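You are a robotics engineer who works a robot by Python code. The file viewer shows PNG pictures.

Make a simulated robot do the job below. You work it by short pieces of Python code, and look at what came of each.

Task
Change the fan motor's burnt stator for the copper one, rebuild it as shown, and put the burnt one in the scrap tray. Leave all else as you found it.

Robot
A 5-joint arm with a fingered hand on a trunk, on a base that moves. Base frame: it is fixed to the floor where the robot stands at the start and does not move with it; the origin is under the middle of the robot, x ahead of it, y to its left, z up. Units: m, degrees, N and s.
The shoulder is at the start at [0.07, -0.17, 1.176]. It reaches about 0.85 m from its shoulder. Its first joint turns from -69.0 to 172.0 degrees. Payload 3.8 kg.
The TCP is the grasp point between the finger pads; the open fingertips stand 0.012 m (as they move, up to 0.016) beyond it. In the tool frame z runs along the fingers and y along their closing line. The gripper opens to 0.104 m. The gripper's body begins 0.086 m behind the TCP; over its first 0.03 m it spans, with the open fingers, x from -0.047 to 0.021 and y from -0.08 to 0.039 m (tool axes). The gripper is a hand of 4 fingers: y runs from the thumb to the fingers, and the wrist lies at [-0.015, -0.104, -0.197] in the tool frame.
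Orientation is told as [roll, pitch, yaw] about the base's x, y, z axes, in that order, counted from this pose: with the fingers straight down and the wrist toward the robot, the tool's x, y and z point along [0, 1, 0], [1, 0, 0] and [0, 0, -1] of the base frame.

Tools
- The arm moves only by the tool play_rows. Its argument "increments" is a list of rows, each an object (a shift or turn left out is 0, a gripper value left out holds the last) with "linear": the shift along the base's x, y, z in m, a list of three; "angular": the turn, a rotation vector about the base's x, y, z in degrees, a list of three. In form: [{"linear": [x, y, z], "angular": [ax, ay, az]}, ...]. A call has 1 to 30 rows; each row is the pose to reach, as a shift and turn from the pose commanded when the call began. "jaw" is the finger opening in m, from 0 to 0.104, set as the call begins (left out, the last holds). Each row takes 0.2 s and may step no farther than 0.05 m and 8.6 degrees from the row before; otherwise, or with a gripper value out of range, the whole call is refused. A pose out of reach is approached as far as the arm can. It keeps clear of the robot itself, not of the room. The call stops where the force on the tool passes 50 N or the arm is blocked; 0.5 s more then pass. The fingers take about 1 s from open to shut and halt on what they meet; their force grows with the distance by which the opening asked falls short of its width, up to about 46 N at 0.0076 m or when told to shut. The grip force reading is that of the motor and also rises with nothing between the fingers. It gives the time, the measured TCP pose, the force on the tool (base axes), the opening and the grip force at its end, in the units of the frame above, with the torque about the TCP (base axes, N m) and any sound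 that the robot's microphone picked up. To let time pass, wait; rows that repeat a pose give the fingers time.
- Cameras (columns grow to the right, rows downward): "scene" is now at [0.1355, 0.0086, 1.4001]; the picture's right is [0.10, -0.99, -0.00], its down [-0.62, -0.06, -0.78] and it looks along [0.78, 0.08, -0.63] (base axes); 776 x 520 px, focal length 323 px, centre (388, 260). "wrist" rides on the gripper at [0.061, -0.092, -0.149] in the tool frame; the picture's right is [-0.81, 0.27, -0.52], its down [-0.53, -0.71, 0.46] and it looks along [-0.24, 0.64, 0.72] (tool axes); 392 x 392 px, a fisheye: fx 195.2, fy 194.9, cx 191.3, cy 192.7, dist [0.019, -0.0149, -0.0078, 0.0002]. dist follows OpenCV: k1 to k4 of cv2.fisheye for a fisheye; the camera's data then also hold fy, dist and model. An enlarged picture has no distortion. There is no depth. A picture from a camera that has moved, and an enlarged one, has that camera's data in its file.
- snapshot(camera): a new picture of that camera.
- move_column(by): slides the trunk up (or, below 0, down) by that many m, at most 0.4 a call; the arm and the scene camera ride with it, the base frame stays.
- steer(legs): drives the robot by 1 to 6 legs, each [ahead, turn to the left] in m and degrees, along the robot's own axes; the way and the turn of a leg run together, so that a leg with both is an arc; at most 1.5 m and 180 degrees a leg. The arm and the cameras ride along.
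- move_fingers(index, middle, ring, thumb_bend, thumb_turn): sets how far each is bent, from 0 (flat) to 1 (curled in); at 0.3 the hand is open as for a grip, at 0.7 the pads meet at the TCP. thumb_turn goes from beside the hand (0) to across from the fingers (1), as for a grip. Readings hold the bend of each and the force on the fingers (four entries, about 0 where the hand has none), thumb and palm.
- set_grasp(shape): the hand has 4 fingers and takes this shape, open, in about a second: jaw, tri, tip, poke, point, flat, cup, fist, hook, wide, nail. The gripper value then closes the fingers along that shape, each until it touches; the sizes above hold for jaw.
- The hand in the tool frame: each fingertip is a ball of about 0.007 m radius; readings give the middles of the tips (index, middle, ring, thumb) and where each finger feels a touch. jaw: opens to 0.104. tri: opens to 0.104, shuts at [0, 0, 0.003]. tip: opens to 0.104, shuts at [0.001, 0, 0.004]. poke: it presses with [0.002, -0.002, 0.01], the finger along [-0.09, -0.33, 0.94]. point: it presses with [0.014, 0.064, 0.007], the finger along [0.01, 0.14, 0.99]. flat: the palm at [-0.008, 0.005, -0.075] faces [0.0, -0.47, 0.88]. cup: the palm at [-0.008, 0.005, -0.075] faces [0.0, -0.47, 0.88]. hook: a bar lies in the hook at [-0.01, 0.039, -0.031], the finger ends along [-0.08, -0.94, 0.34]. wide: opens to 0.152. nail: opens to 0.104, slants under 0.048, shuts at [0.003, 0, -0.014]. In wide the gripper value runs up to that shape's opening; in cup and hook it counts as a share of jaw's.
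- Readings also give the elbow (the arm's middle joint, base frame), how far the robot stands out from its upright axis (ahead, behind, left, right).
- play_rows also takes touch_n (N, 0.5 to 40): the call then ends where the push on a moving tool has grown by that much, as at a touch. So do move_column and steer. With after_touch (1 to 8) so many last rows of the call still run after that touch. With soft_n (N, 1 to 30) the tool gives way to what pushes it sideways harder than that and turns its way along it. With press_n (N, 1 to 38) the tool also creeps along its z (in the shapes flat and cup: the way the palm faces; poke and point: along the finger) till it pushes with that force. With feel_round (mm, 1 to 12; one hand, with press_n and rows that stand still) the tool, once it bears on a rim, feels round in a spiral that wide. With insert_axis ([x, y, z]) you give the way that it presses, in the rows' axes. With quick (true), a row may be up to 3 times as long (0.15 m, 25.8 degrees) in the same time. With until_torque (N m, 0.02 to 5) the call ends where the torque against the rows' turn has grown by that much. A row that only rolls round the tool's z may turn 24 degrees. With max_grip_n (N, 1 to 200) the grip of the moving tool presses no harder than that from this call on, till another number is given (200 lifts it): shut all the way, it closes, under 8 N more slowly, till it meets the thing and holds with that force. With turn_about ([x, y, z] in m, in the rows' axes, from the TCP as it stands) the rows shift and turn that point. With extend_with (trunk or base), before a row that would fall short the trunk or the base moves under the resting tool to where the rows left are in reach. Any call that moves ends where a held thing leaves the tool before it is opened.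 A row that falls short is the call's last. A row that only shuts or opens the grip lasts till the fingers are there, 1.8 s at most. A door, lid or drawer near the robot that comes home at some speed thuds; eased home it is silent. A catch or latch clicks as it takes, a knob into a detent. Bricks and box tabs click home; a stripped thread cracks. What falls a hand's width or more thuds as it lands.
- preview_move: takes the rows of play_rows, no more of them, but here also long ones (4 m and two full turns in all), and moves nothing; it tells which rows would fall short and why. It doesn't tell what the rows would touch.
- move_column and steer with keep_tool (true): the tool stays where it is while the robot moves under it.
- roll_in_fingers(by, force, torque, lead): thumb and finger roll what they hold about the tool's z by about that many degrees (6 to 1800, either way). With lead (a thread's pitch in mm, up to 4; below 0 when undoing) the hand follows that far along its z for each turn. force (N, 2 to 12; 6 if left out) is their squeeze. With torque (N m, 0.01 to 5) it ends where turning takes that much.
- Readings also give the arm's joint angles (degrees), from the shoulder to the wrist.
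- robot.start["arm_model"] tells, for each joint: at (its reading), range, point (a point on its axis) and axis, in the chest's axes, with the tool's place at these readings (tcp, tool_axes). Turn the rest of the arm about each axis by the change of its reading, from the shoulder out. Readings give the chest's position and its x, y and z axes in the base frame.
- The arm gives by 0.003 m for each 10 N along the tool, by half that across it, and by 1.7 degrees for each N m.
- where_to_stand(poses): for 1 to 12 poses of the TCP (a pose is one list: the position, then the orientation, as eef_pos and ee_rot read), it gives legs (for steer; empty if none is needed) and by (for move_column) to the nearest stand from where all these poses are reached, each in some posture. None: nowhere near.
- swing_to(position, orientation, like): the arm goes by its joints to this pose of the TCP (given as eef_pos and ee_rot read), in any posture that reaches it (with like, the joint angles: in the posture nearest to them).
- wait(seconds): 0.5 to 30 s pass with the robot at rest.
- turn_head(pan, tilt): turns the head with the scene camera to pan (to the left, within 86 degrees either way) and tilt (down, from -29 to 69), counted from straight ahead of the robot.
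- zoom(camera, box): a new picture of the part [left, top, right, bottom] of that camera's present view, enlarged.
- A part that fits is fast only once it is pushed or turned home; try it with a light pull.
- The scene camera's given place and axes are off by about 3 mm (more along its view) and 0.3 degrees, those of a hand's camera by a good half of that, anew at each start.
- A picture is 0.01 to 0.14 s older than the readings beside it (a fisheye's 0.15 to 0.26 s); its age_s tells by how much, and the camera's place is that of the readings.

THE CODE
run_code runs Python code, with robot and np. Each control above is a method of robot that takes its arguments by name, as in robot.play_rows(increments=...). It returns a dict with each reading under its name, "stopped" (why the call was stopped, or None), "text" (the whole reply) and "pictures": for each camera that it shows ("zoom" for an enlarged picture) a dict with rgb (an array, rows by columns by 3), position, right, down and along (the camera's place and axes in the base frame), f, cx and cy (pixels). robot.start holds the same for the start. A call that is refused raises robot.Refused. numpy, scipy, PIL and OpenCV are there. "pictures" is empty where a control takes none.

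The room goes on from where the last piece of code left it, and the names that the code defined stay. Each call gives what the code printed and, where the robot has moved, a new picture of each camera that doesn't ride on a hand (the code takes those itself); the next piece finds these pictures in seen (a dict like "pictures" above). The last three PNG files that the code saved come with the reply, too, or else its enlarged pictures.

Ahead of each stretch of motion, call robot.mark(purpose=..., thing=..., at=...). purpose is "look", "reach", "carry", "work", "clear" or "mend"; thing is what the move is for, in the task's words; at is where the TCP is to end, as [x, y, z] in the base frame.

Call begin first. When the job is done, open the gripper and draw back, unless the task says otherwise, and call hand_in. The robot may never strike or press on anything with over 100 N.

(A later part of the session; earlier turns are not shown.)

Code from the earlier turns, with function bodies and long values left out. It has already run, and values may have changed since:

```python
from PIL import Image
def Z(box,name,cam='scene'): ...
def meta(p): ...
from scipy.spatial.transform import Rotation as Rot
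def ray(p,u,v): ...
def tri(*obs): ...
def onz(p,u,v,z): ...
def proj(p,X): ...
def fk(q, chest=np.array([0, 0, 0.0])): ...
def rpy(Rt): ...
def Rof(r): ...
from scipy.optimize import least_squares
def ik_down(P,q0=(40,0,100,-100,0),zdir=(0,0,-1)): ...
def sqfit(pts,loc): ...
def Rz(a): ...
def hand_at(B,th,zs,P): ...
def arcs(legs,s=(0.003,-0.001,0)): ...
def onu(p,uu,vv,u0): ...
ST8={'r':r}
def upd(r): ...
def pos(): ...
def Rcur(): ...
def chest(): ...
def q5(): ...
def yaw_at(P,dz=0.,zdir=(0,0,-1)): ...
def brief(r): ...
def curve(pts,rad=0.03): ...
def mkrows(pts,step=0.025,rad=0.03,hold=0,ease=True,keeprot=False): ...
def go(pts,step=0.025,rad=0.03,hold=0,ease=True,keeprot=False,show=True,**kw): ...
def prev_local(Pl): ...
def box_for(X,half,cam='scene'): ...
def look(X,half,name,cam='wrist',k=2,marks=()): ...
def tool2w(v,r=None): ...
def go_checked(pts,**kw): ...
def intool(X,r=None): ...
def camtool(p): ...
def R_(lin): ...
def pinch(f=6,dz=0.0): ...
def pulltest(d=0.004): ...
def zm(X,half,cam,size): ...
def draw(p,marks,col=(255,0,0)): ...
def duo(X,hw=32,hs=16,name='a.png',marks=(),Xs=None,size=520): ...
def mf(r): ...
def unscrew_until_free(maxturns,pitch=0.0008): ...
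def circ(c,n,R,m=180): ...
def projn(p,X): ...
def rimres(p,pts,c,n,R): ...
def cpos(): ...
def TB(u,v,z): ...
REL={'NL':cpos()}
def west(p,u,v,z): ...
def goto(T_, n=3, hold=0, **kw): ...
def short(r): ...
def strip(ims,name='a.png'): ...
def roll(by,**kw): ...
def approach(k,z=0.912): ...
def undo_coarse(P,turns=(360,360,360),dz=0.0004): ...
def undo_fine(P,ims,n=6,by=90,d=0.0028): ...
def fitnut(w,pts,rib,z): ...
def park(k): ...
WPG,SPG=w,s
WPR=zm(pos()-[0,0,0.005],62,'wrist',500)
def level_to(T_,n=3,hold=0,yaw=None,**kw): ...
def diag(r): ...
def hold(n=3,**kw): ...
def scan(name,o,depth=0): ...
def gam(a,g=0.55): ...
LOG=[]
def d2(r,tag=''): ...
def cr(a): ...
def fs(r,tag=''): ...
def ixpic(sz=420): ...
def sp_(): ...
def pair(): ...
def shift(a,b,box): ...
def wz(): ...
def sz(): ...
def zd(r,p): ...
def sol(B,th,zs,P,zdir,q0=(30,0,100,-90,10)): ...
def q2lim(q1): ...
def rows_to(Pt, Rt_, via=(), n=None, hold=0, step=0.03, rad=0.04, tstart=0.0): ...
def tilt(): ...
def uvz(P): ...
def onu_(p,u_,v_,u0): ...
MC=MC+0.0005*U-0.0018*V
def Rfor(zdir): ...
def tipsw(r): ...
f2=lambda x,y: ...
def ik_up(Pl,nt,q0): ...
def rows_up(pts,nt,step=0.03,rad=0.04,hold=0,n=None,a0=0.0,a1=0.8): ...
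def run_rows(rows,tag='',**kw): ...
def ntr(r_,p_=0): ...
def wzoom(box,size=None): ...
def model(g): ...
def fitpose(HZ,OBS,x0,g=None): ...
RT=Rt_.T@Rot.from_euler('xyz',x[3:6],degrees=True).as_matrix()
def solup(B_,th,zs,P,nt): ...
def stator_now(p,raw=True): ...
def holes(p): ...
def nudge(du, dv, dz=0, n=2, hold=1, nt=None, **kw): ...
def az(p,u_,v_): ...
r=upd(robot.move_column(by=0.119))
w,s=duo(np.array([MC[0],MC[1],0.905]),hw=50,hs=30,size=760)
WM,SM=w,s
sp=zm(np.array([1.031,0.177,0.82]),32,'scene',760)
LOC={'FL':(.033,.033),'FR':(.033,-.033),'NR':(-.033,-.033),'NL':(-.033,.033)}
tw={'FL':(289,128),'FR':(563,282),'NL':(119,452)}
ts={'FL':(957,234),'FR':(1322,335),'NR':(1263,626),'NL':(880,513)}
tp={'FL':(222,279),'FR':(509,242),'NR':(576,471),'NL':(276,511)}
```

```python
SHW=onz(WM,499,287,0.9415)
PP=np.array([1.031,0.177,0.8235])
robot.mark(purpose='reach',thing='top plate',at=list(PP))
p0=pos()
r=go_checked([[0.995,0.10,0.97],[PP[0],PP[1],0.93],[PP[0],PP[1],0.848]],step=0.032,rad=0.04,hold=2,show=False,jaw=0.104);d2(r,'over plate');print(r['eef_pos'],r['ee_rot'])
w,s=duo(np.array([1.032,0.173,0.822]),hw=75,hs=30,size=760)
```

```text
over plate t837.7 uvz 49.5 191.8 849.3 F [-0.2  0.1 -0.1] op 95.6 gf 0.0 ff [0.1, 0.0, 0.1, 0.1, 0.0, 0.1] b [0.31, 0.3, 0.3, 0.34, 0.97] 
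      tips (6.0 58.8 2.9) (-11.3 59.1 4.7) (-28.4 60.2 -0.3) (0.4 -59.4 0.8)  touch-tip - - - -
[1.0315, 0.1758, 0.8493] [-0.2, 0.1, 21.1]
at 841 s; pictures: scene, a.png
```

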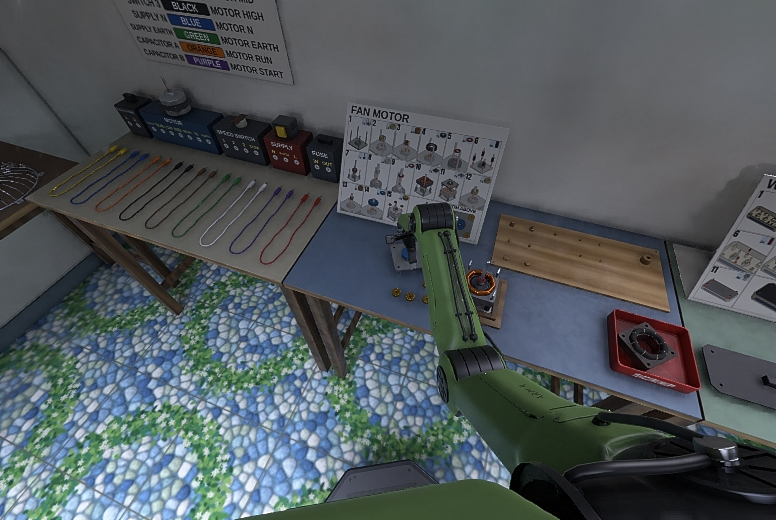

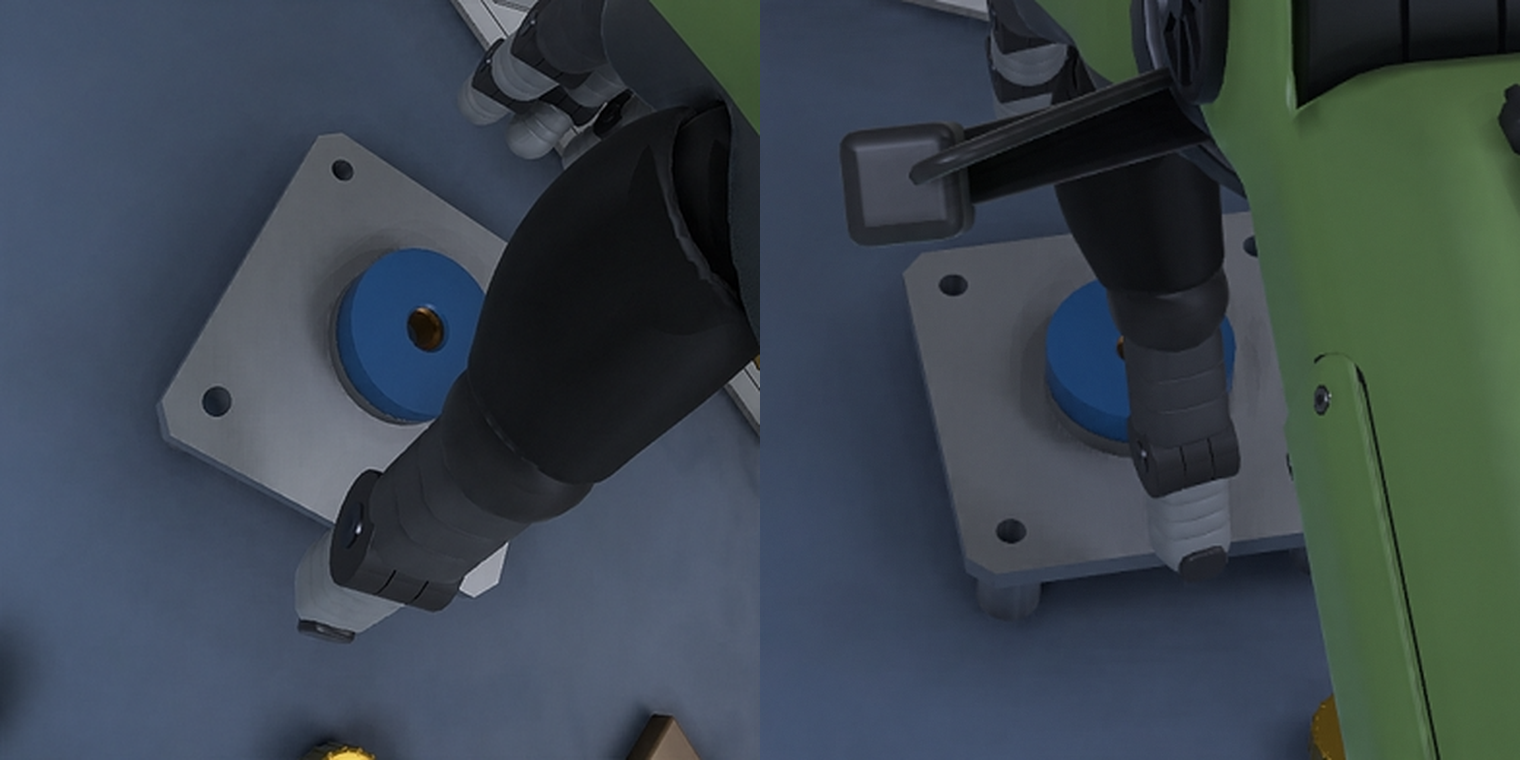

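```python
WP1=w
for z in (0.8195,0.821,0.8225):
    t={'FL':(342,170),'NL':(217,402)}
    o,a,sc,res=sqfit([west(w,*t[k],z) for k in t],[LOC[k] for k in t]);print(z,o.round(4),round(a,1),round(sc,4),(Rcur().T@(np.r_[o,z]-cpos())*1e3).round(1))
for z in (0.829,0.831,0.833): print('cap',west(w,428,327,z).round(4))
print(cpos(),camtool(w))
print(WPG['position'],camtool(WPG),camtool(WPR))
Image.fromarray(np.hstack([WPG['rgb'],np.array(Image.fromarray(WPR['rgb']).resize(WPG['rgb'].shape[1::-1]))])).save('b.png');print(WPG['rgb'].shape,WPR['rgb'].shape)
for tag,rr in LOG[:6]: print(tag,rr['t'])
```

```text
0.8195 [1.033  0.1698] 19.5 1.0329 [-5.7 -1.  29.7]
0.821 [1.0321 0.17  ] 19.5 1.0243 [-5.2 -1.7 28.2]
0.8225 [1.0312 0.1703] 19.5 1.0156 [-4.6 -2.4 26.7]
cap [1.0356 0.1691 0.829 ]
cap [1.0343 0.1695 0.831 ]
cap [1.0331 0.1698 0.833 ]
[1.0318 0.1756 0.8492] (array([1.0321, 0.1753, 0.8498]), array([-0.0979,  0.0017, 21.1742]))
[0.8709 0.076  1.0316] (array([0.9507, 0.0002, 0.8824]), array([  0.1599,   0.0299, -10.1426])) (array([1.0308, 0.177 , 0.8266]), array([-0.1436, -0.0088, 20.0159]))
(700, 700, 3) (500, 500, 3)
back0 649.9
back1 650.6
back2 651.9
back3 652.3
back4 652.7
back5 653.1
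at 844 s; pictures: b.png
```

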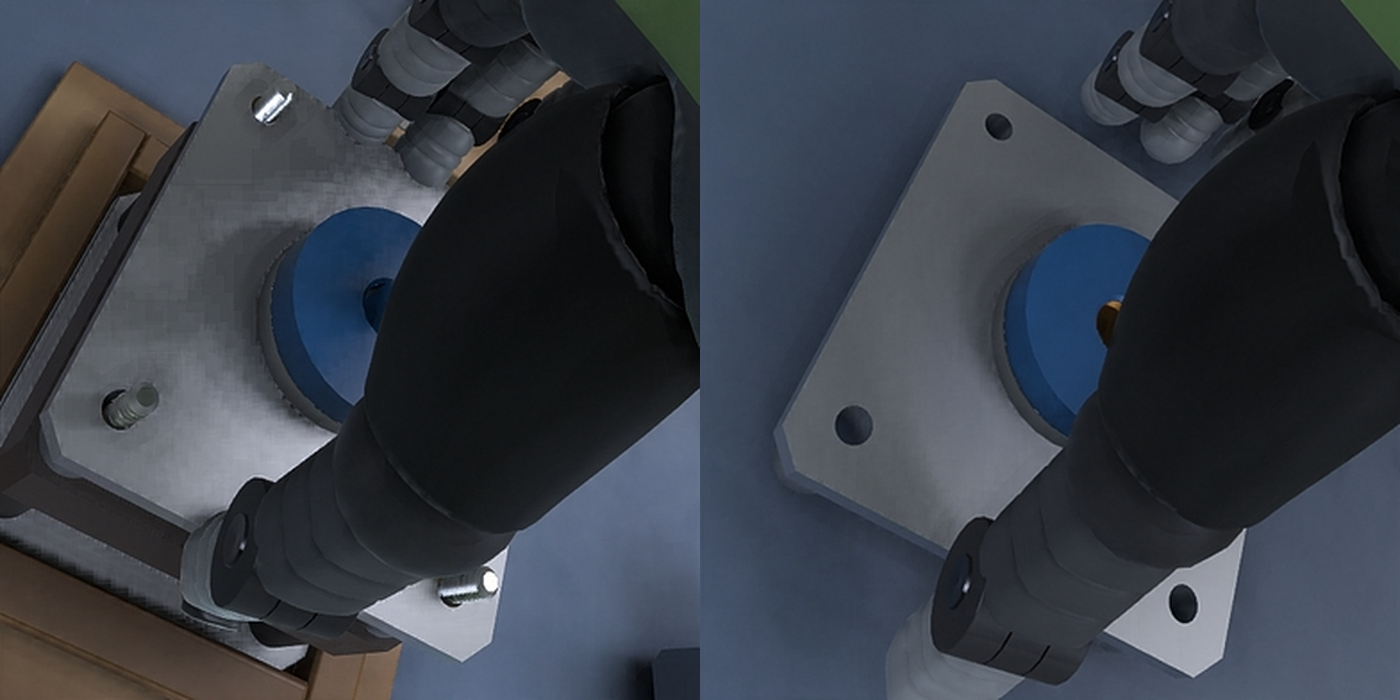

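```python
def platefit(p,t,x0=None,free=False):
    # pose of the plate's top face from its holes; level unless free
    a,e=camtool(p)
    def f(x):
        R=Rot.from_euler('xyz',[x[4],x[5],x[3]] if free else [0,0,x[3]],degrees=True).as_matrix()
        return np.concatenate([proj(p,x[:3]+R@np.r_[LOC[k],0])-t[k] for k in t])
    x0=np.r_[a,e[2]] if x0 is None else x0
    so=least_squares(f,np.r_[x0,0,0] if free else x0,x_scale=[.001]*3+[1]*(3 if free else 1))
    return so.x,(Rof(e).T@(so.x[:3]-a)*1e3).round(1),round(so.x[3]-e[2],1),np.abs(so.fun).max().round(1)
k=5/7
print('release',platefit(WPR,{'FL':(299*k,126*k),'NL':(154*k,425*k),'NR':(483*k,603*k)}))
print('grasp',platefit(WPG,{'FL':(264,108),'NL':(120,410),'NR':(455,589)}))
print('now',platefit(WP1,{'FL':(342,170),'NL':(217,402)}))
w=zm(np.array([1.032,0.173,0.822]),75,'wrist',760);Image.fromarray(w['rgb']).save('b.png');print(w['age_s'] if 'age_s' in w else None, camtool(w))
```

```text
release (array([ 1.0275,  0.1708,  0.825 , 19.2797]), array([-4.8, -5.2,  1.5]), np.float64(-0.7), np.float64(0.3))
grasp (array([  0.9437,  -0.0029,   0.8838, -10.5867]), array([-4.2, -6.3, -1.5]), np.float64(-0.4), np.float64(0.5))
now (array([ 1.0271,  0.1703,  0.8252, 19.4993]), array([-2.8, -6.5, 24.6]), np.float64(-1.7), np.float64(0.0))
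0.192 (array([1.0321, 0.1753, 0.8499]), array([-0.0931,  0.0032, 21.1781]))
at 847 s; pictures: b.png
```

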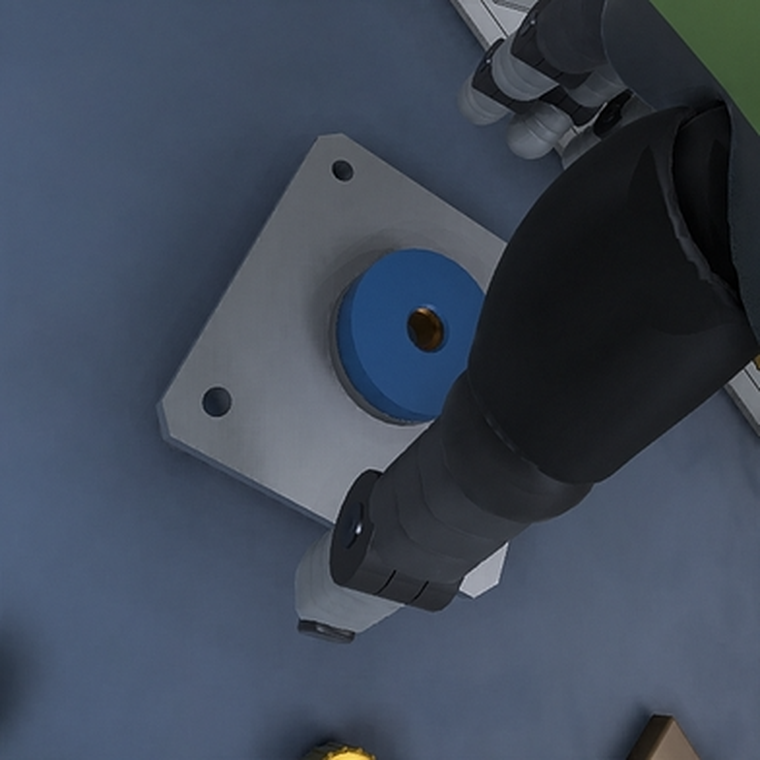

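```python
T=cpos()+Rcur()@np.array([0.0014,0,0])+[0,0,-0.0255]
r=goto(T,n=3);d2(r,'down')
r=upd(robot.play_rows(increments=[R_([0,0,0])]*2,jaw=0.0,max_grip_n=12));d2(r,'shut')
w,s=duo(np.array([1.032,0.173,0.822]),hw=85,hs=30,size=760)
```

```text
down t851.4 uvz 47.0 195.4 823.7 F [ 0.1 -0.3 -0.3] op 95.6 gf 0.2 ff [0.0, 0.0, 0.0, 0.0, 0.0, 0.0] b [0.31, 0.3, 0.3, 0.34, 0.97] 
      tips (6.0 58.8 2.9) (-11.3 59.1 4.7) (-28.4 60.2 -0.3) (0.4 -59.4 0.8)  touch-tip - - - -
shut t853.2 uvz 46.9 195.1 824.0 F [ 0.2  0.1 -0.1] op 88.8 gf 12.1 ff [1.0, 2.0, 1.1, 0.1, 4.3, 0.0] b [0.37, 0.39, 0.4, 0.35, 0.98] 
      tips (6.5 48.8 5.4) (-11.3 46.8 4.7) (-27.1 45.9 0.5) (1.2 -50.3 3.0)  touch-tip (1.4 -6.5 -2.1) (0.2 -4.8 -0.6) (0.9 -4.8 0.7) (-0.7 6.0 0.1)
at 853 s; pictures: scene, a.png
```

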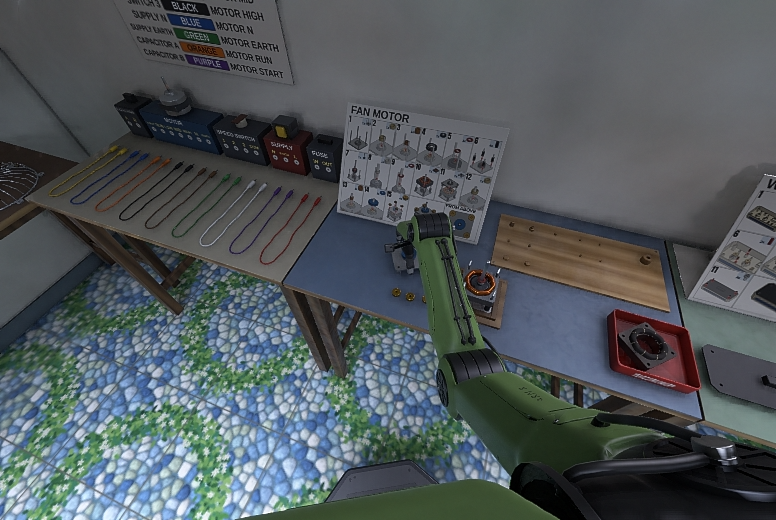

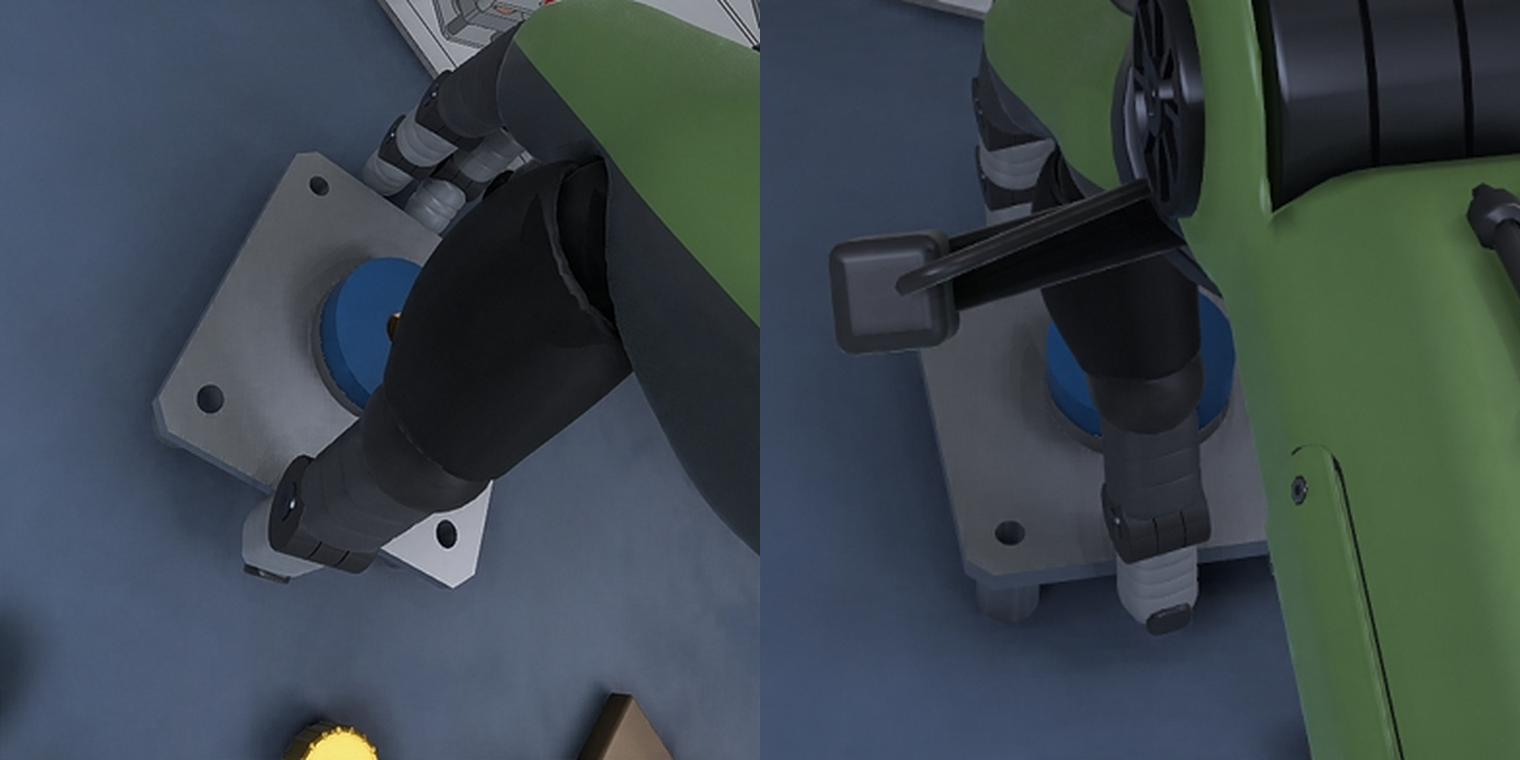

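```python
robot.mark(purpose='carry',thing='top plate',at=[0.949,0.002,0.882])
r=upd(robot.play_rows(increments=[R_([0,0,z]) for z in (0,0.003,0.009,0.018,0.03,0.04,0.045,0.045,0.045)]));d2(r,'lift')
w,s=duo(pos(),hw=85,hs=30,size=760)
```

```text
lift t855.1 uvz 46.5 194.1 869.0 F [-0.3 -0.2 -1.1] op 85.9 gf 11.7 ff [4.4, 4.4, 0.6, 0.0, 9.4, 0.1] b [0.38, 0.39, 0.42, 0.37, 0.99] 
      tips (5.6 47.3 5.5) (-11.3 46.8 4.7) (-27.2 43.2 -0.7) (0.2 -48.1 4.2)  touch-tip (0.4 -4.9 -1.9) (0.0 -4.6 -1.2) (0.2 -2.7 4.4) (-0.3 4.1 -1.6)
at 855 s; pictures: scene, a.png
```

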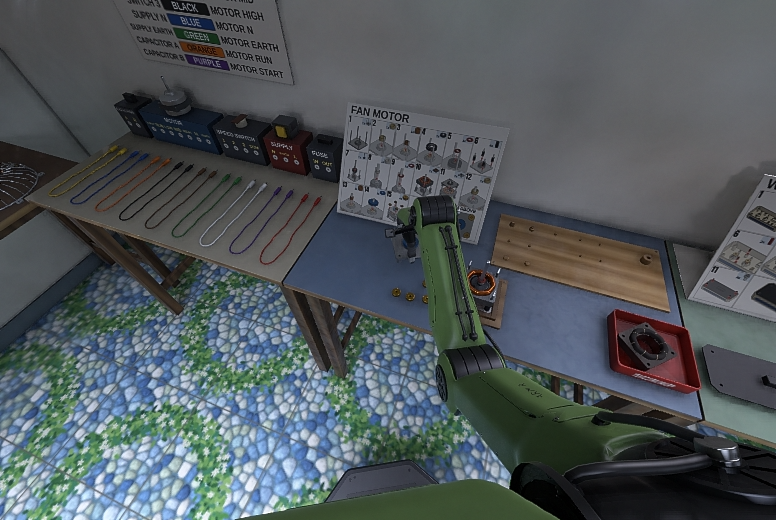

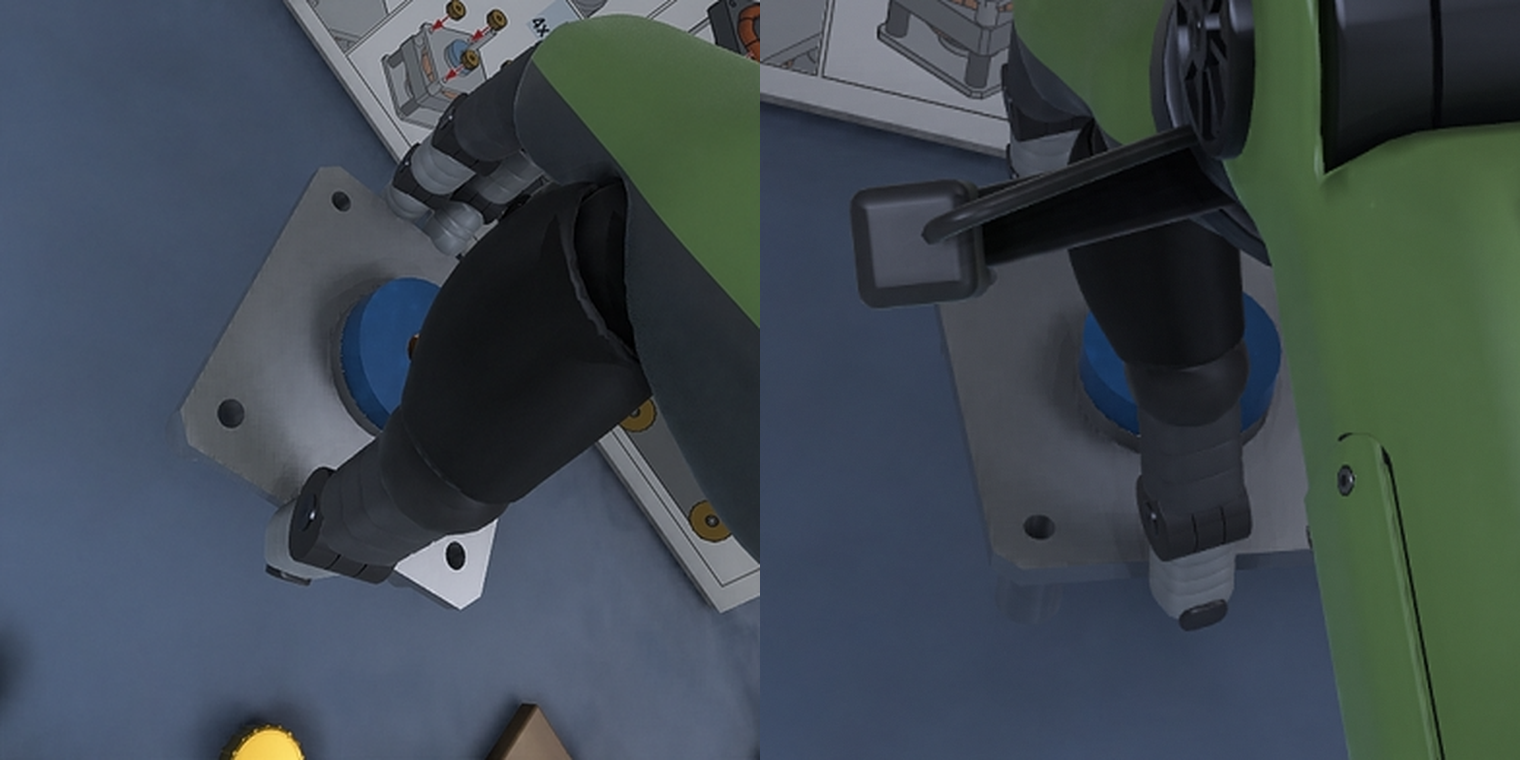

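```python
print(platefit(w,{'FL':(341,200),'NL':(231,413),'NR':(456,555)},free=True))
print('release',platefit(WPR,{'FL':(299*k,126*k),'NL':(154*k,425*k),'NR':(483*k,603*k)},free=True))
w=zm(tool2w([-0.002,-0.006,0]),62,'wrist',1000);Image.fromarray(w['rgb']).save('a.png')
import cv2
def blob(p,u,v,rad=30,dark=True):
    g=p['rgb'].astype(float).mean(2);u,v=int(round(u)),int(round(v));sub=g[v-rad:v+rad+1,u-rad:u+rad+1]
    ring=np.r_[sub[0],sub[-1],sub[:,0],sub[:,-1]];bg=np.median(ring);c=np.median(sub[rad-3:rad+4,rad-3:rad+4])
    m=(sub<(bg+c)/2) if dark else (sub>(bg+c)/2)
    n,lab=cv2.connectedComponents(m.astype(np.uint8));m=lab==lab[rad,rad]
    cs,_=cv2.findContours(m.astype(np.uint8),cv2.RETR_EXTERNAL,cv2.CHAIN_APPROX_NONE);e=cv2.fitEllipse(cs[0])
    return (u-rad+e[0][0],v-rad+e[0][1]),np.round(e[1],1)
print(ST8['r']['ee_rot'],camtool(w))
```

```text
(array([ 1.0264,  0.1712,  0.8683, 18.8611,  4.9936,  0.1015]), array([-5.9, -5.4,  0.7]), np.float64(-2.5), np.float64(0.0))
release (array([ 1.0275,  0.1708,  0.825 , 19.3488,  0.0935, -0.2549]), array([-4.8, -5.2,  1.6]), np.float64(-0.7), np.float64(0.0))
[0.1, 0.0, 21.2] (array([1.0292, 0.1787, 0.8691]), array([ 0.1734,  0.0481, 21.3113]))
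at 855 s; pictures: a.png
```

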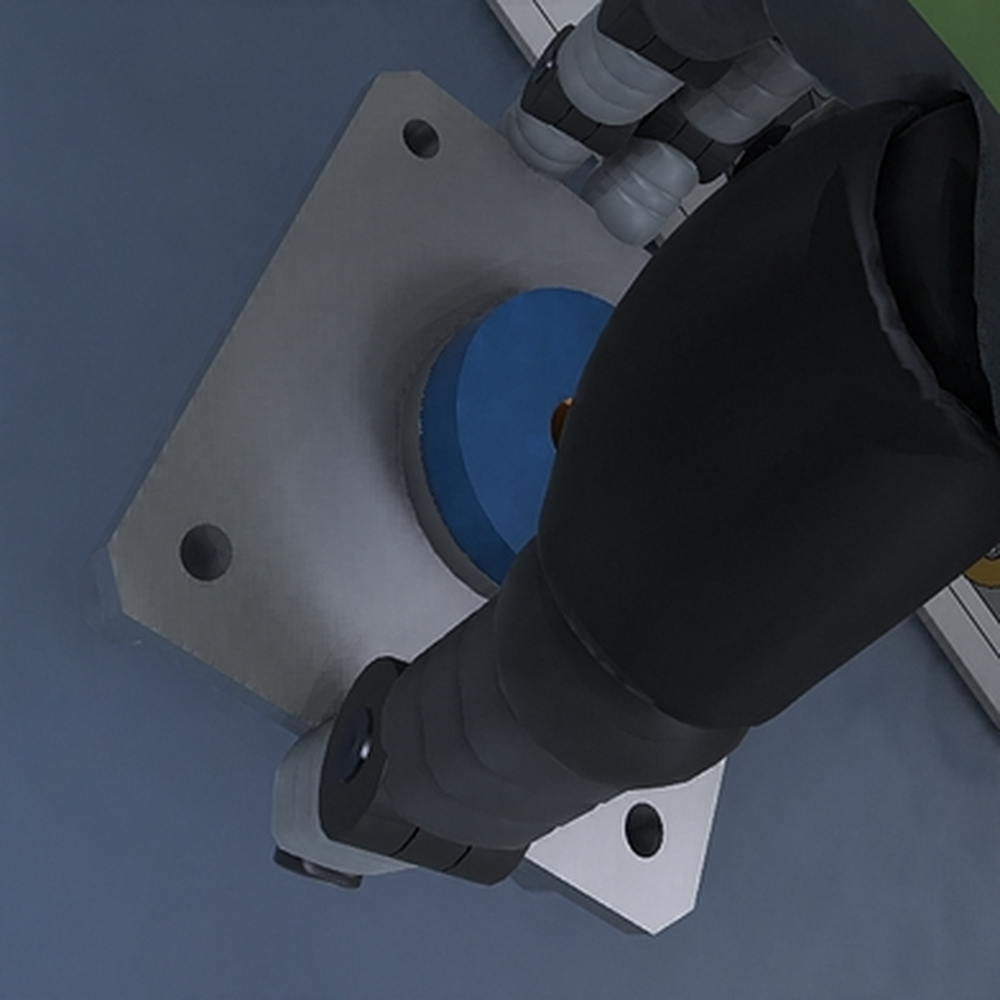

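```python
t={'FL':(421,138),'NL':(206,552),'NR':(644,829)}
t2={k_:blob(w,*v,rad=36)[0] for k_,v in t.items()};print(t2)
x,ct,dy,res=platefit(w,t,free=True);print(x,ct,dy,res)
x,ct,dy,res=platefit(w,t2,free=True);print(x,ct,dy,res)
a,e=camtool(w);Rp=Rot.from_euler('xyz',[x[4],x[5],x[3]],degrees=True).as_matrix()
RT_st=RT.copy();RT=Rof(e).T@Rp;NTP=RT[:,2];print('NTP',NTP,'stator RT',RT_st)
c,_=chest()
for th in (17.7,19,20.5):
  for zs in (1.275,1.25,1.225,1.2):
    q,err,yw,Rw=solup(c[:2],th,zs,[0.951,0.004,0.97],NTP);print(th,zs,q.round(1),round(err,3),'plate yaw',round(yw,1),rpy(Rw).round(1))
```

```text
{'FL': (420.66001892089844, 138.50739669799805), 'NL': (204.50745391845703, 552.2272911071777), 'NR': (643.6005516052246, 829.8008918762207)}
[ 1.0265  0.1711  0.8679 18.7446  4.8519  0.0322] [-6.1 -5.2  1.2] -2.6 0.0
[ 1.0264  0.1711  0.8679 18.6497  4.6272 -0.042 ] [-6.1 -5.3  1.2] -2.7 0.0
NTP [-0.0775 -0.0053 -0.997 ] stator RT [[ 0.0036  0.9998 -0.0195]
 [ 1.     -0.0037 -0.0054]
 [-0.0055 -0.0194 -0.9998]]
17.7 1.275 [  19.4   17.   119.6 -106.1   20. ] 0.0 plate yaw -7.3 [-4.4  0.3 -4.7]
17.7 1.25 [  22.7   17.2  121.  -110.9   19.6] 0.0 plate yaw -8.1 [-4.4  0.3 -5.4]
17.7 1.225 [  26.    17.4  122.4 -115.    18.8] 0.085 plate yaw -8.2 [-4.5 -0.1 -5.6]
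17.7 1.2 [  27.    17.8  125.5 -115.    16.6] 0.826 plate yaw -5.8 [-5.2 -4.  -3.2]
19 1.275 [  18.7   18.9  120.2 -107.    23.3] 0.0 plate yaw -9.4 [-4.4  0.3 -6.7]
19 1.25 [  22.1   19.1  121.6 -111.8   22.9] 0.0 plate yaw -10.2 [-4.4  0.3 -7.5]
19 1.225 [  24.8   19.4  123.4 -115.    21.5] 0.24 plate yaw -9.6 [-4.7 -1.  -7. ]
19 1.2 [  25.9   19.9  126.5 -115.    19.2] 0.972 plate yaw -7.1 [-5.3 -4.8 -4.4]
20.5 1.275 [  17.9   21.   120.8 -108.1   27.2] 0.0 plate yaw -11.8 [-4.4  0.3 -9.2]
20.5 1.25 [  21.3   21.2  122.2 -113.    26.8] 0.0 plate yaw -12.8 [ -4.4   0.3 -10.1]
20.5 1.225 [  23.4   21.6  124.6 -115.    24.7] 0.425 plate yaw -11.1 [-4.9 -1.9 -8.5]
20.5 1.2 [  24.5   22.2  127.7 -115.    22.3] 1.146 plate yaw -8.5 [-5.5 -5.8 -5.8]
at 855 s; pictures: none, as the robot has not moved
```

```python
CP=np.array([-6.05,-5.25,1.2])/1e3   # plate top centre, raw wrist, tool frame
r=upd(robot.steer(legs=[[0,2.0]]));d2(r,'turn');print(r['robot x, y, heading'],r['chest position'],r['ee_rot'])
c,Rch=chest();th=np.degrees(np.arctan2(Rch[1,0],Rch[0,0]))
T=np.array([0.951,0.004,0.98])
for i in range(3):
    q,err,yw,Rw=solup(c[:2],th,c[2],T,NTP);T=np.r_[(SHW-Rw@CP)[:2],0.98]
print(T,q.round(1),err,yw,rpy(Rw))
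p0=pos()
rows,info=rows_up([[p0[0]-0.01,p0[1]-0.02,0.97],[0.985,0.10,0.985],T],NTP,step=0.03,rad=0.05,hold=2,a0=0,a1=0.5)
for i_ in info: print(i_)
```

```text
turn t856.0 uvz 38.6 217.6 869.4 F [ 0.3 -0.7 -0.7] op 85.9 gf 12.1 ff [4.4, 4.3, 0.5, 0.0, 9.4, 0.1] b [0.38, 0.39, 0.42, 0.37, 0.99] 
      tips (5.6 47.3 5.5) (-11.3 46.8 4.7) (-27.2 43.2 -0.7) (0.2 -48.1 4.2)  touch-tip (0.4 -5.3 -2.6) (0.4 -4.1 -0.9) (-0.3 -1.5 4.7) (-0.3 3.5 -1.1)
[0.3808, 0.1102, 19.8] [0.3804, 0.1102, 1.275] [0.1, 0.1, 23.4]
[0.9521 0.0027 0.98  ] [  19.7   20.3  120.9 -109.5   25.5] 1.897864732036685e-06 -11.333757249459026 [-4.4469  0.3044 -8.6881]
([1.024, 0.2, 0.881], [29.0, -2.0, 84.0, -76.0, -3.0], 0.0, 23.6)
([1.023, 0.197, 0.897], [30.0, -2.0, 87.0, -80.0, -4.0], 0.0, 24.1)
([1.021, 0.193, 0.918], [31.0, -2.0, 90.0, -84.0, -5.0], 0.0, 24.7)
([1.018, 0.187, 0.941], [32.0, -1.0, 93.0, -88.0, -6.0], 0.0, 25.1)
([1.012, 0.173, 0.962], [32.0, -0.0, 98.0, -93.0, -5.0], 0.0, 24.3)
([1.003, 0.15, 0.975], [31.0, 2.0, 103.0, -97.0, -4.0], 0.0, 22.0)
([0.994, 0.124, 0.98], [29.0, 5.0, 107.0, -100.0, -1.0], 0.0, 18.1)
([0.984, 0.097, 0.983], [27.0, 8.0, 111.0, -102.0, 4.0], 0.0, 13.1)
([0.976, 0.072, 0.983], [25.0, 11.0, 114.0, -104.0, 9.0], 0.0, 7.9)
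([0.968, 0.049, 0.982], [23.0, 14.0, 117.0, -106.0, 14.0], 0.0, 2.8)
([0.961, 0.03, 0.981], [22.0, 17.0, 119.0, -107.0, 19.0], 0.0, -1.9)
([0.956, 0.014, 0.981], [21.0, 19.0, 120.0, -109.0, 23.0], 0.0, -5.9)
([0.952, 0.003, 0.98], [20.0, 20.0, 121.0, -110.0, 26.0], 0.0, -8.7)
at 856 s; pictures: scene
```

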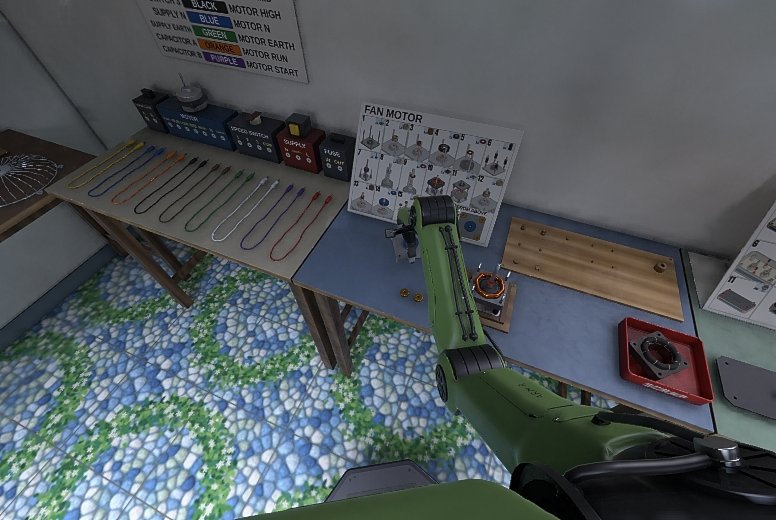

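```python
S0=zm(np.array([MC[0],MC[1],0.90]),30,'scene',760);Image.fromarray(S0['rgb']).save('b.png')
r=run_rows(rows,'over motor');print(r['ee_rot'],uvz(cpos()))
w,s=duo(np.array([MC[0],MC[1],0.94]),hw=85,hs=42,size=760)
```

```text
over motor t859.1 uvz 2.1 7.1 981.2 F [ 0.1 -0.2 -1.6] op 86.4 gf 12.2 ff [4.3, 4.1, 0.2, 0.0, 8.5, 0.1] b [0.38, 0.39, 0.43, 0.37, 0.99] 
      tips (6.9 47.7 5.0) (-10.2 46.9 3.6) (-27.0 43.3 0.3) (0.2 -48.1 4.2)  touch-tip (-0.1 -5.1 -1.7) (0.4 -4.6 0.8) - (-0.2 3.7 -0.6)
[-4.3, 0.4, -8.6] [  2.8585   6.7321 981.3228]
at 859 s; pictures: scene, b.png, a.png
```

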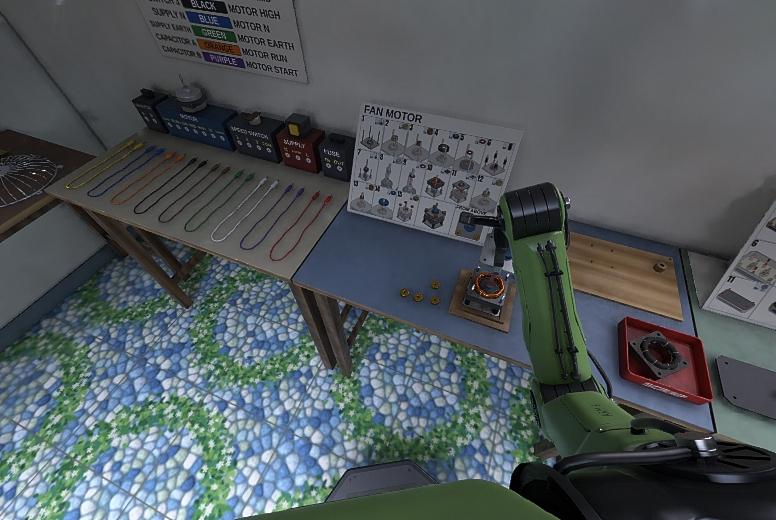

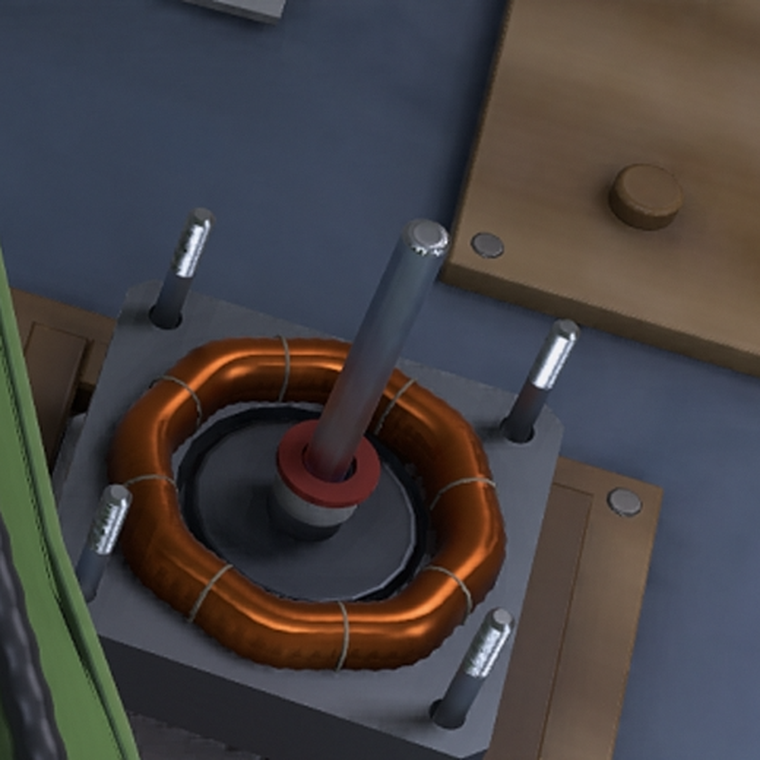

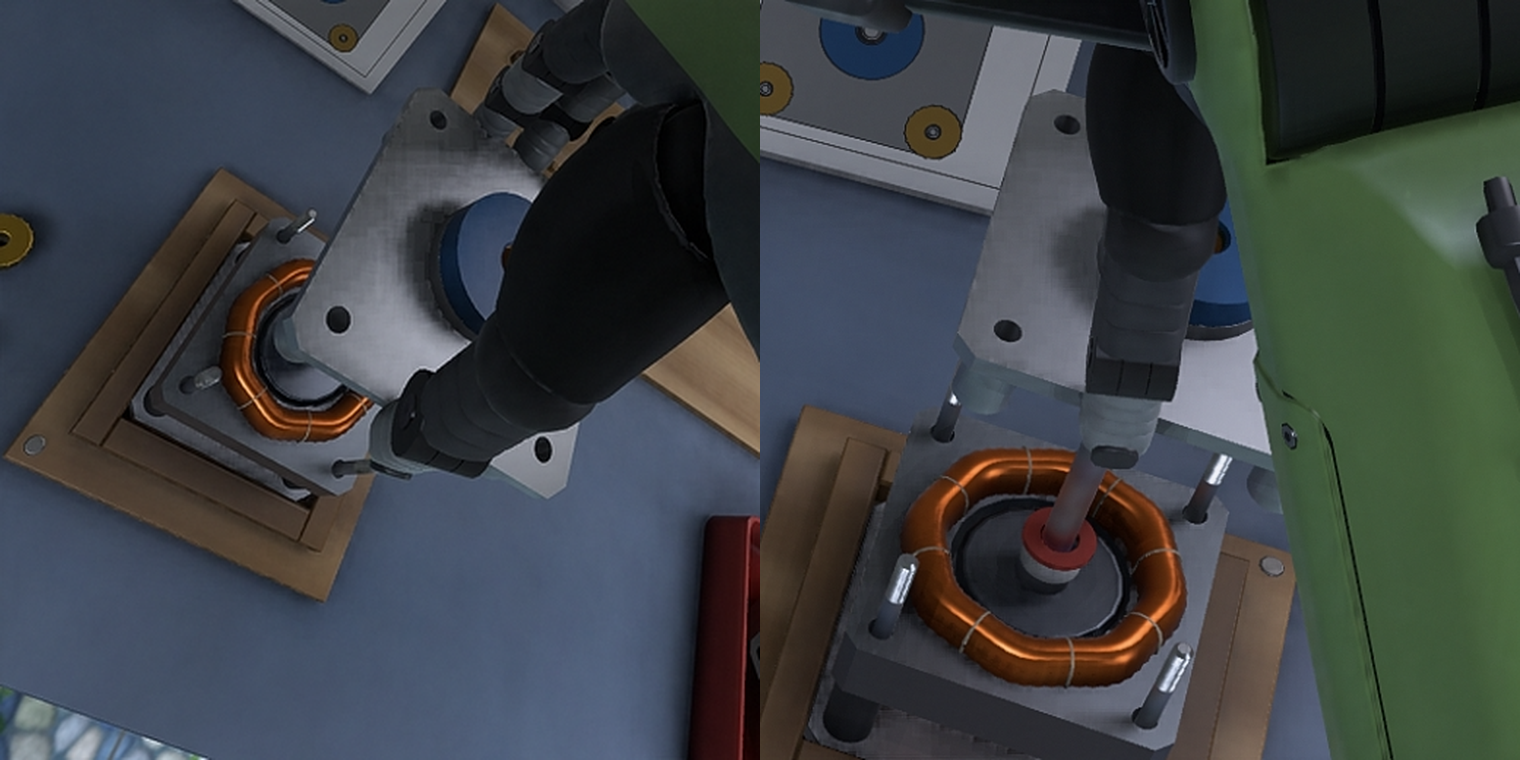

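```python
w1=zm(tool2w([-0.002,-0.006,0]),62,'wrist',760);w2=zm(np.array([0.948,0.0,0.875]),42,'wrist',760)
Image.fromarray(np.hstack([w1['rgb'],w2['rgb']])).save('a.png');w2=dict(w2);w2['cx']+=760
s1=zm(pos()+[-0.005,0.005,0],24,'scene',760);s2=zm(np.array([0.946,0.0,0.88]),24,'scene',760)
Image.fromarray(np.hstack([s1['rgb'],s2['rgb']])).save('b.png');s2=dict(s2);s2['cx']+=760
```

```text
at 859 s; pictures: a.png, b.png
```

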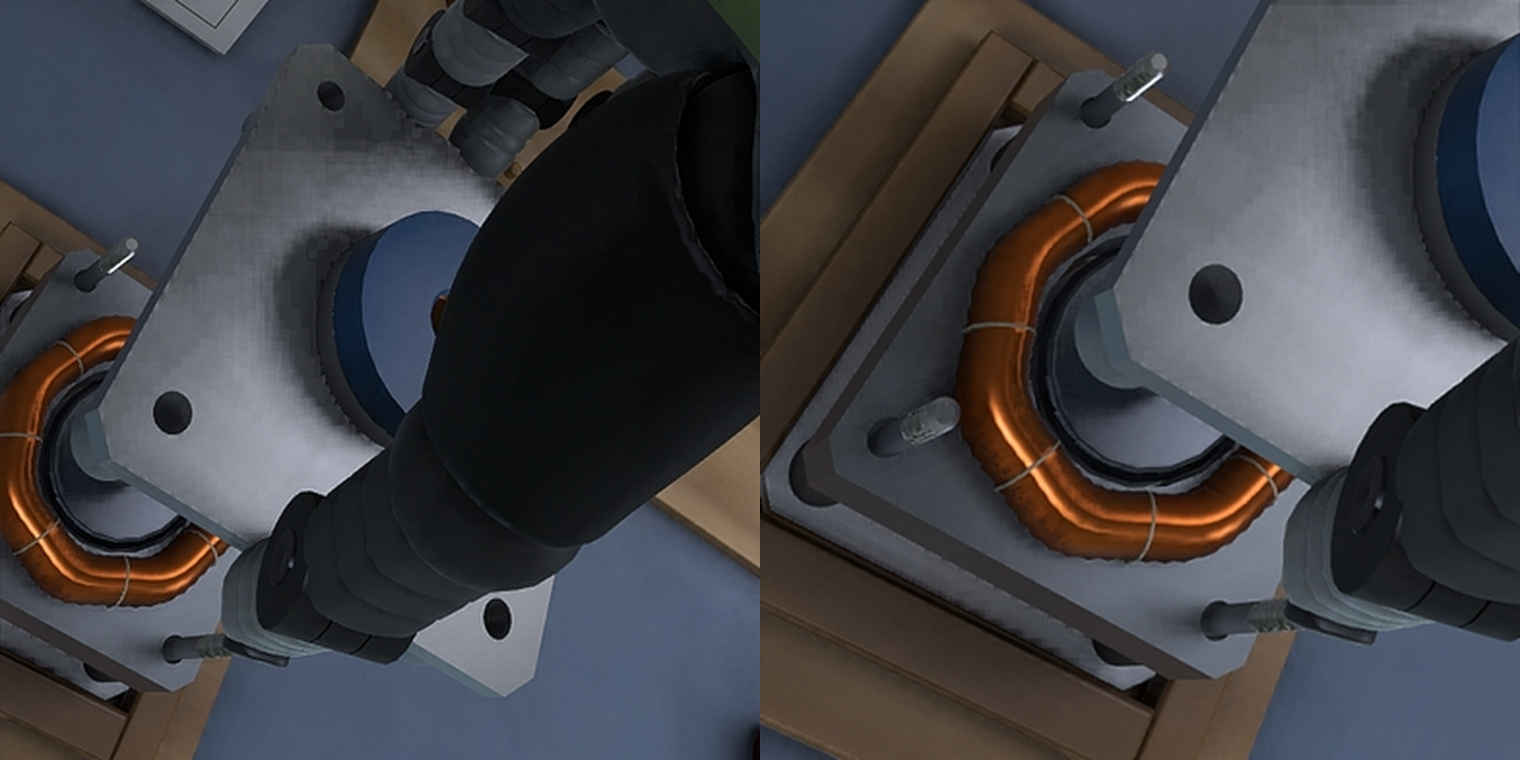

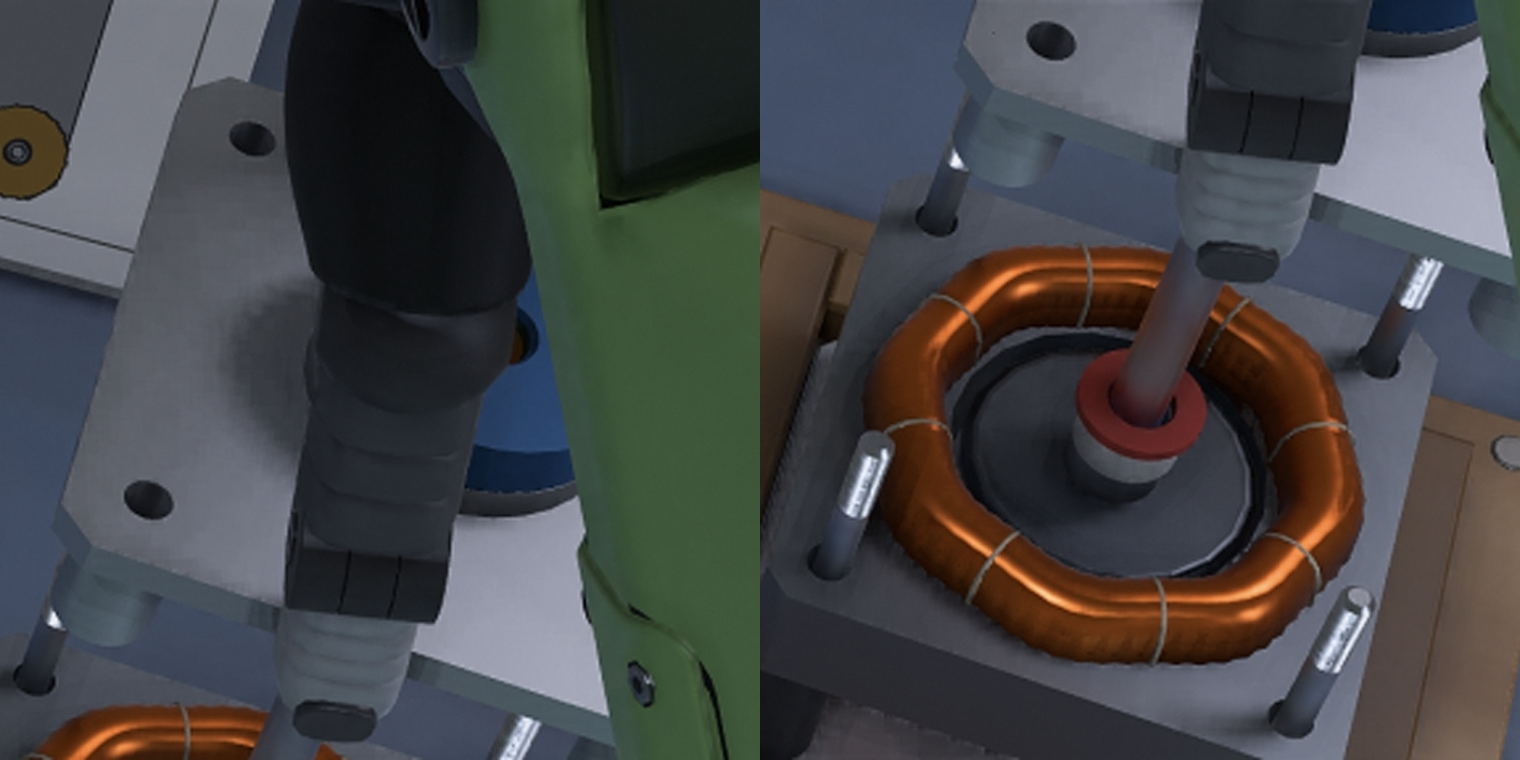

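```python
t={'FL':(331,96),'NL':(172,413),'NR':(497,619)}
x,ct,dy,res=platefit(w1,t,free=True);print('plate',uvz(x[:3]).round(1),x[3:].round(2),ct,dy)
for k_,a_,b_ in (('FL',(331,96),(252,138)),('NL',(172,413),(149,499))):
    X,e_=tri((w1,*a_),(s1,*b_));print('hole',k_,uvz(X).round(1),e_)
for k_,a_,b_ in (('FL',(1159,62),(201,216)),('NL',(946,411),(117,493))):
    X,e_=tri((w2,*a_),(S0,*b_));print('tip',k_,uvz(X).round(1),e_)
X,e_=tri((w2,946,411),(s2,876,442));print('tip NL',uvz(X).round(1),e_)
ts={'FL':(201,216),'FR':(566,329),'NR':(501,615),'NL':(117,493)}
o,a,sc,res=sqfit([onz(S0,*ts[k_],0.8905) for k_ in ts],[LOC[k_] for k_ in ts]);print('bolts scene',uvz(np.r_[o,0.8905]).round(1),round(a,2),sc)
for z in (0.9405,0.9415,0.9425):print('shaft scene',uvz(onz(S0,428,236,z)).round(1))
tw={'FL':(1159,62),'NL':(946,411)}
o,a,sc,res=sqfit([onz(w2,*tw[k_],0.8905) for k_ in tw],[LOC[k_] for k_ in tw]);print('bolts wrist',uvz(np.r_[o,0.8905]).round(1),round(a,2),sc)
tw={'FL':(1094,113),'NL':(885,439),'NR':(1214,622)}
print('stator wrist',platefit(w2,tw,x0=np.r_[MC[:2],0.858,-10])[0],uvz(platefit(w2,tw,x0=np.r_[MC[:2],0.858,-10])[0][:3]))
print('bearings: wrist FL hole/tip',az(w1,331,96),az(w2,1159,62),' NL',az(w1,172,413),az(w2,946,411),' NR',az(w1,497,619),az(w2,1214,622))
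print('scene FL',az(s1,252,138),az(S0,201,216),' NL',az(s1,149,499),az(s2,876,442),az(S0,117,493))
print(uvz(w1['position']),uvz(s1['position']))
```

```text
plate [ -1.4   0.4 981.1] [-10.44   2.24   0.25] [-5.8 -5.2  1.6] -1.8
hole FL [ 30.9  33.7 982.4] [0.55, 0.55]
hole NL [-34.6  33.8 982.6] [0.36, 0.36]
tip FL [ 31.3  35.5 891. ] [0.25, 0.25]
tip NL [-35.2  36.1 892.3] [0.19, 0.19]
tip NL [-35.3  36.3 892.3] [0.43, 0.43]
bolts scene [ -1.3   3.1 890.5] -10.67 0.9922181455661381
shaft scene [ -0.6   2.1 940.5]
shaft scene [ -1.4   2.2 941.5]
shaft scene [ -2.3   2.3 942.5]
bolts wrist [ -1.7   2.2 890.5] -10.73 1.0058484371413243
stator wrist [  0.9456  -0.       0.8608 -11.2949] [ -3.1975   3.3336 860.7778]
bearings: wrist FL hole/tip -19.19606740288654 -18.40419611702898  NL -37.26619436440922 -35.98655011668869  NR -62.84242505484749 -63.06233104895686
scene FL -3.25495102706221 -3.000172800674694  NL -3.7335968777163666 -3.3837281485048036 -3.391207087051691
[ -89.9045   75.6744 1126.6   ] [-467.0806   62.2666 1480.5   ]
at 859 s; pictures: none, as the robot has not moved
```

```python
r=nudge(0.0,0.0014,dz=0,n=1,hold=0);d2(r,'nudge')
r=upd(robot.move_column(by=-0.027,touch_n=1.5));d2(r,'down');print(r['ee_rot'],uvz(cpos()))
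def look2():
    global w1,w2,s1,s2
    w1=zm(tool2w([-0.002,-0.006,0]),62,'wrist',760);w2=zm(np.array([0.946,0.003,0.88]),48,'wrist',760)
    Image.fromarray(np.hstack([w1['rgb'],w2['rgb']])).save('a.png');w2=dict(w2);w2['cx']+=760
    s1=zm(pos()+[-0.005,0.005,0],24,'scene',760);s2=zm(np.array([0.94,0.0,0.89]),26,'scene',760)
    Image.fromarray(np.hstack([s1['rgb'],s2['rgb']])).save('b.png');s2=dict(s2);s2['cx']+=760
look2()
```

```text
nudge t859.8 uvz 2.5 7.6 979.6 F [ 0.  -0.3 -2.2] op 86.4 gf 12.0 ff [4.6, 3.9, 0.1, 0.0, 8.5, 0.1] b [0.38, 0.39, 0.43, 0.37, 0.98] 
      tips (6.9 47.7 5.0) (-10.9 47.5 3.9) (-27.0 43.3 0.3) (2.1 -47.9 4.0)  touch-tip (0.6 -4.4 -1.9) (-1.4 -5.8 0.0) - (-1.8 3.7 -1.1)
down t862.0 uvz 2.3 7.7 953.0 F [ 0.   0.6 -1.4] op 86.5 gf 12.0 ff [4.4, 4.0, 0.2, 0.1, 8.6, 0.1] b [0.38, 0.39, 0.43, 0.36, 0.99] 
      tips (5.9 46.8 5.4) (-10.9 47.5 3.9) (-27.0 43.3 0.3) (-0.3 -48.4 3.7)  touch-tip (0.8 -4.7 -1.9) (0.1 -5.9 -0.1) - (0.1 4.1 -0.6)
[-4.3, 0.4, -8.5] [  2.8751   7.5196 953.4854]
at 862 s; pictures: scene, a.png, b.png
```

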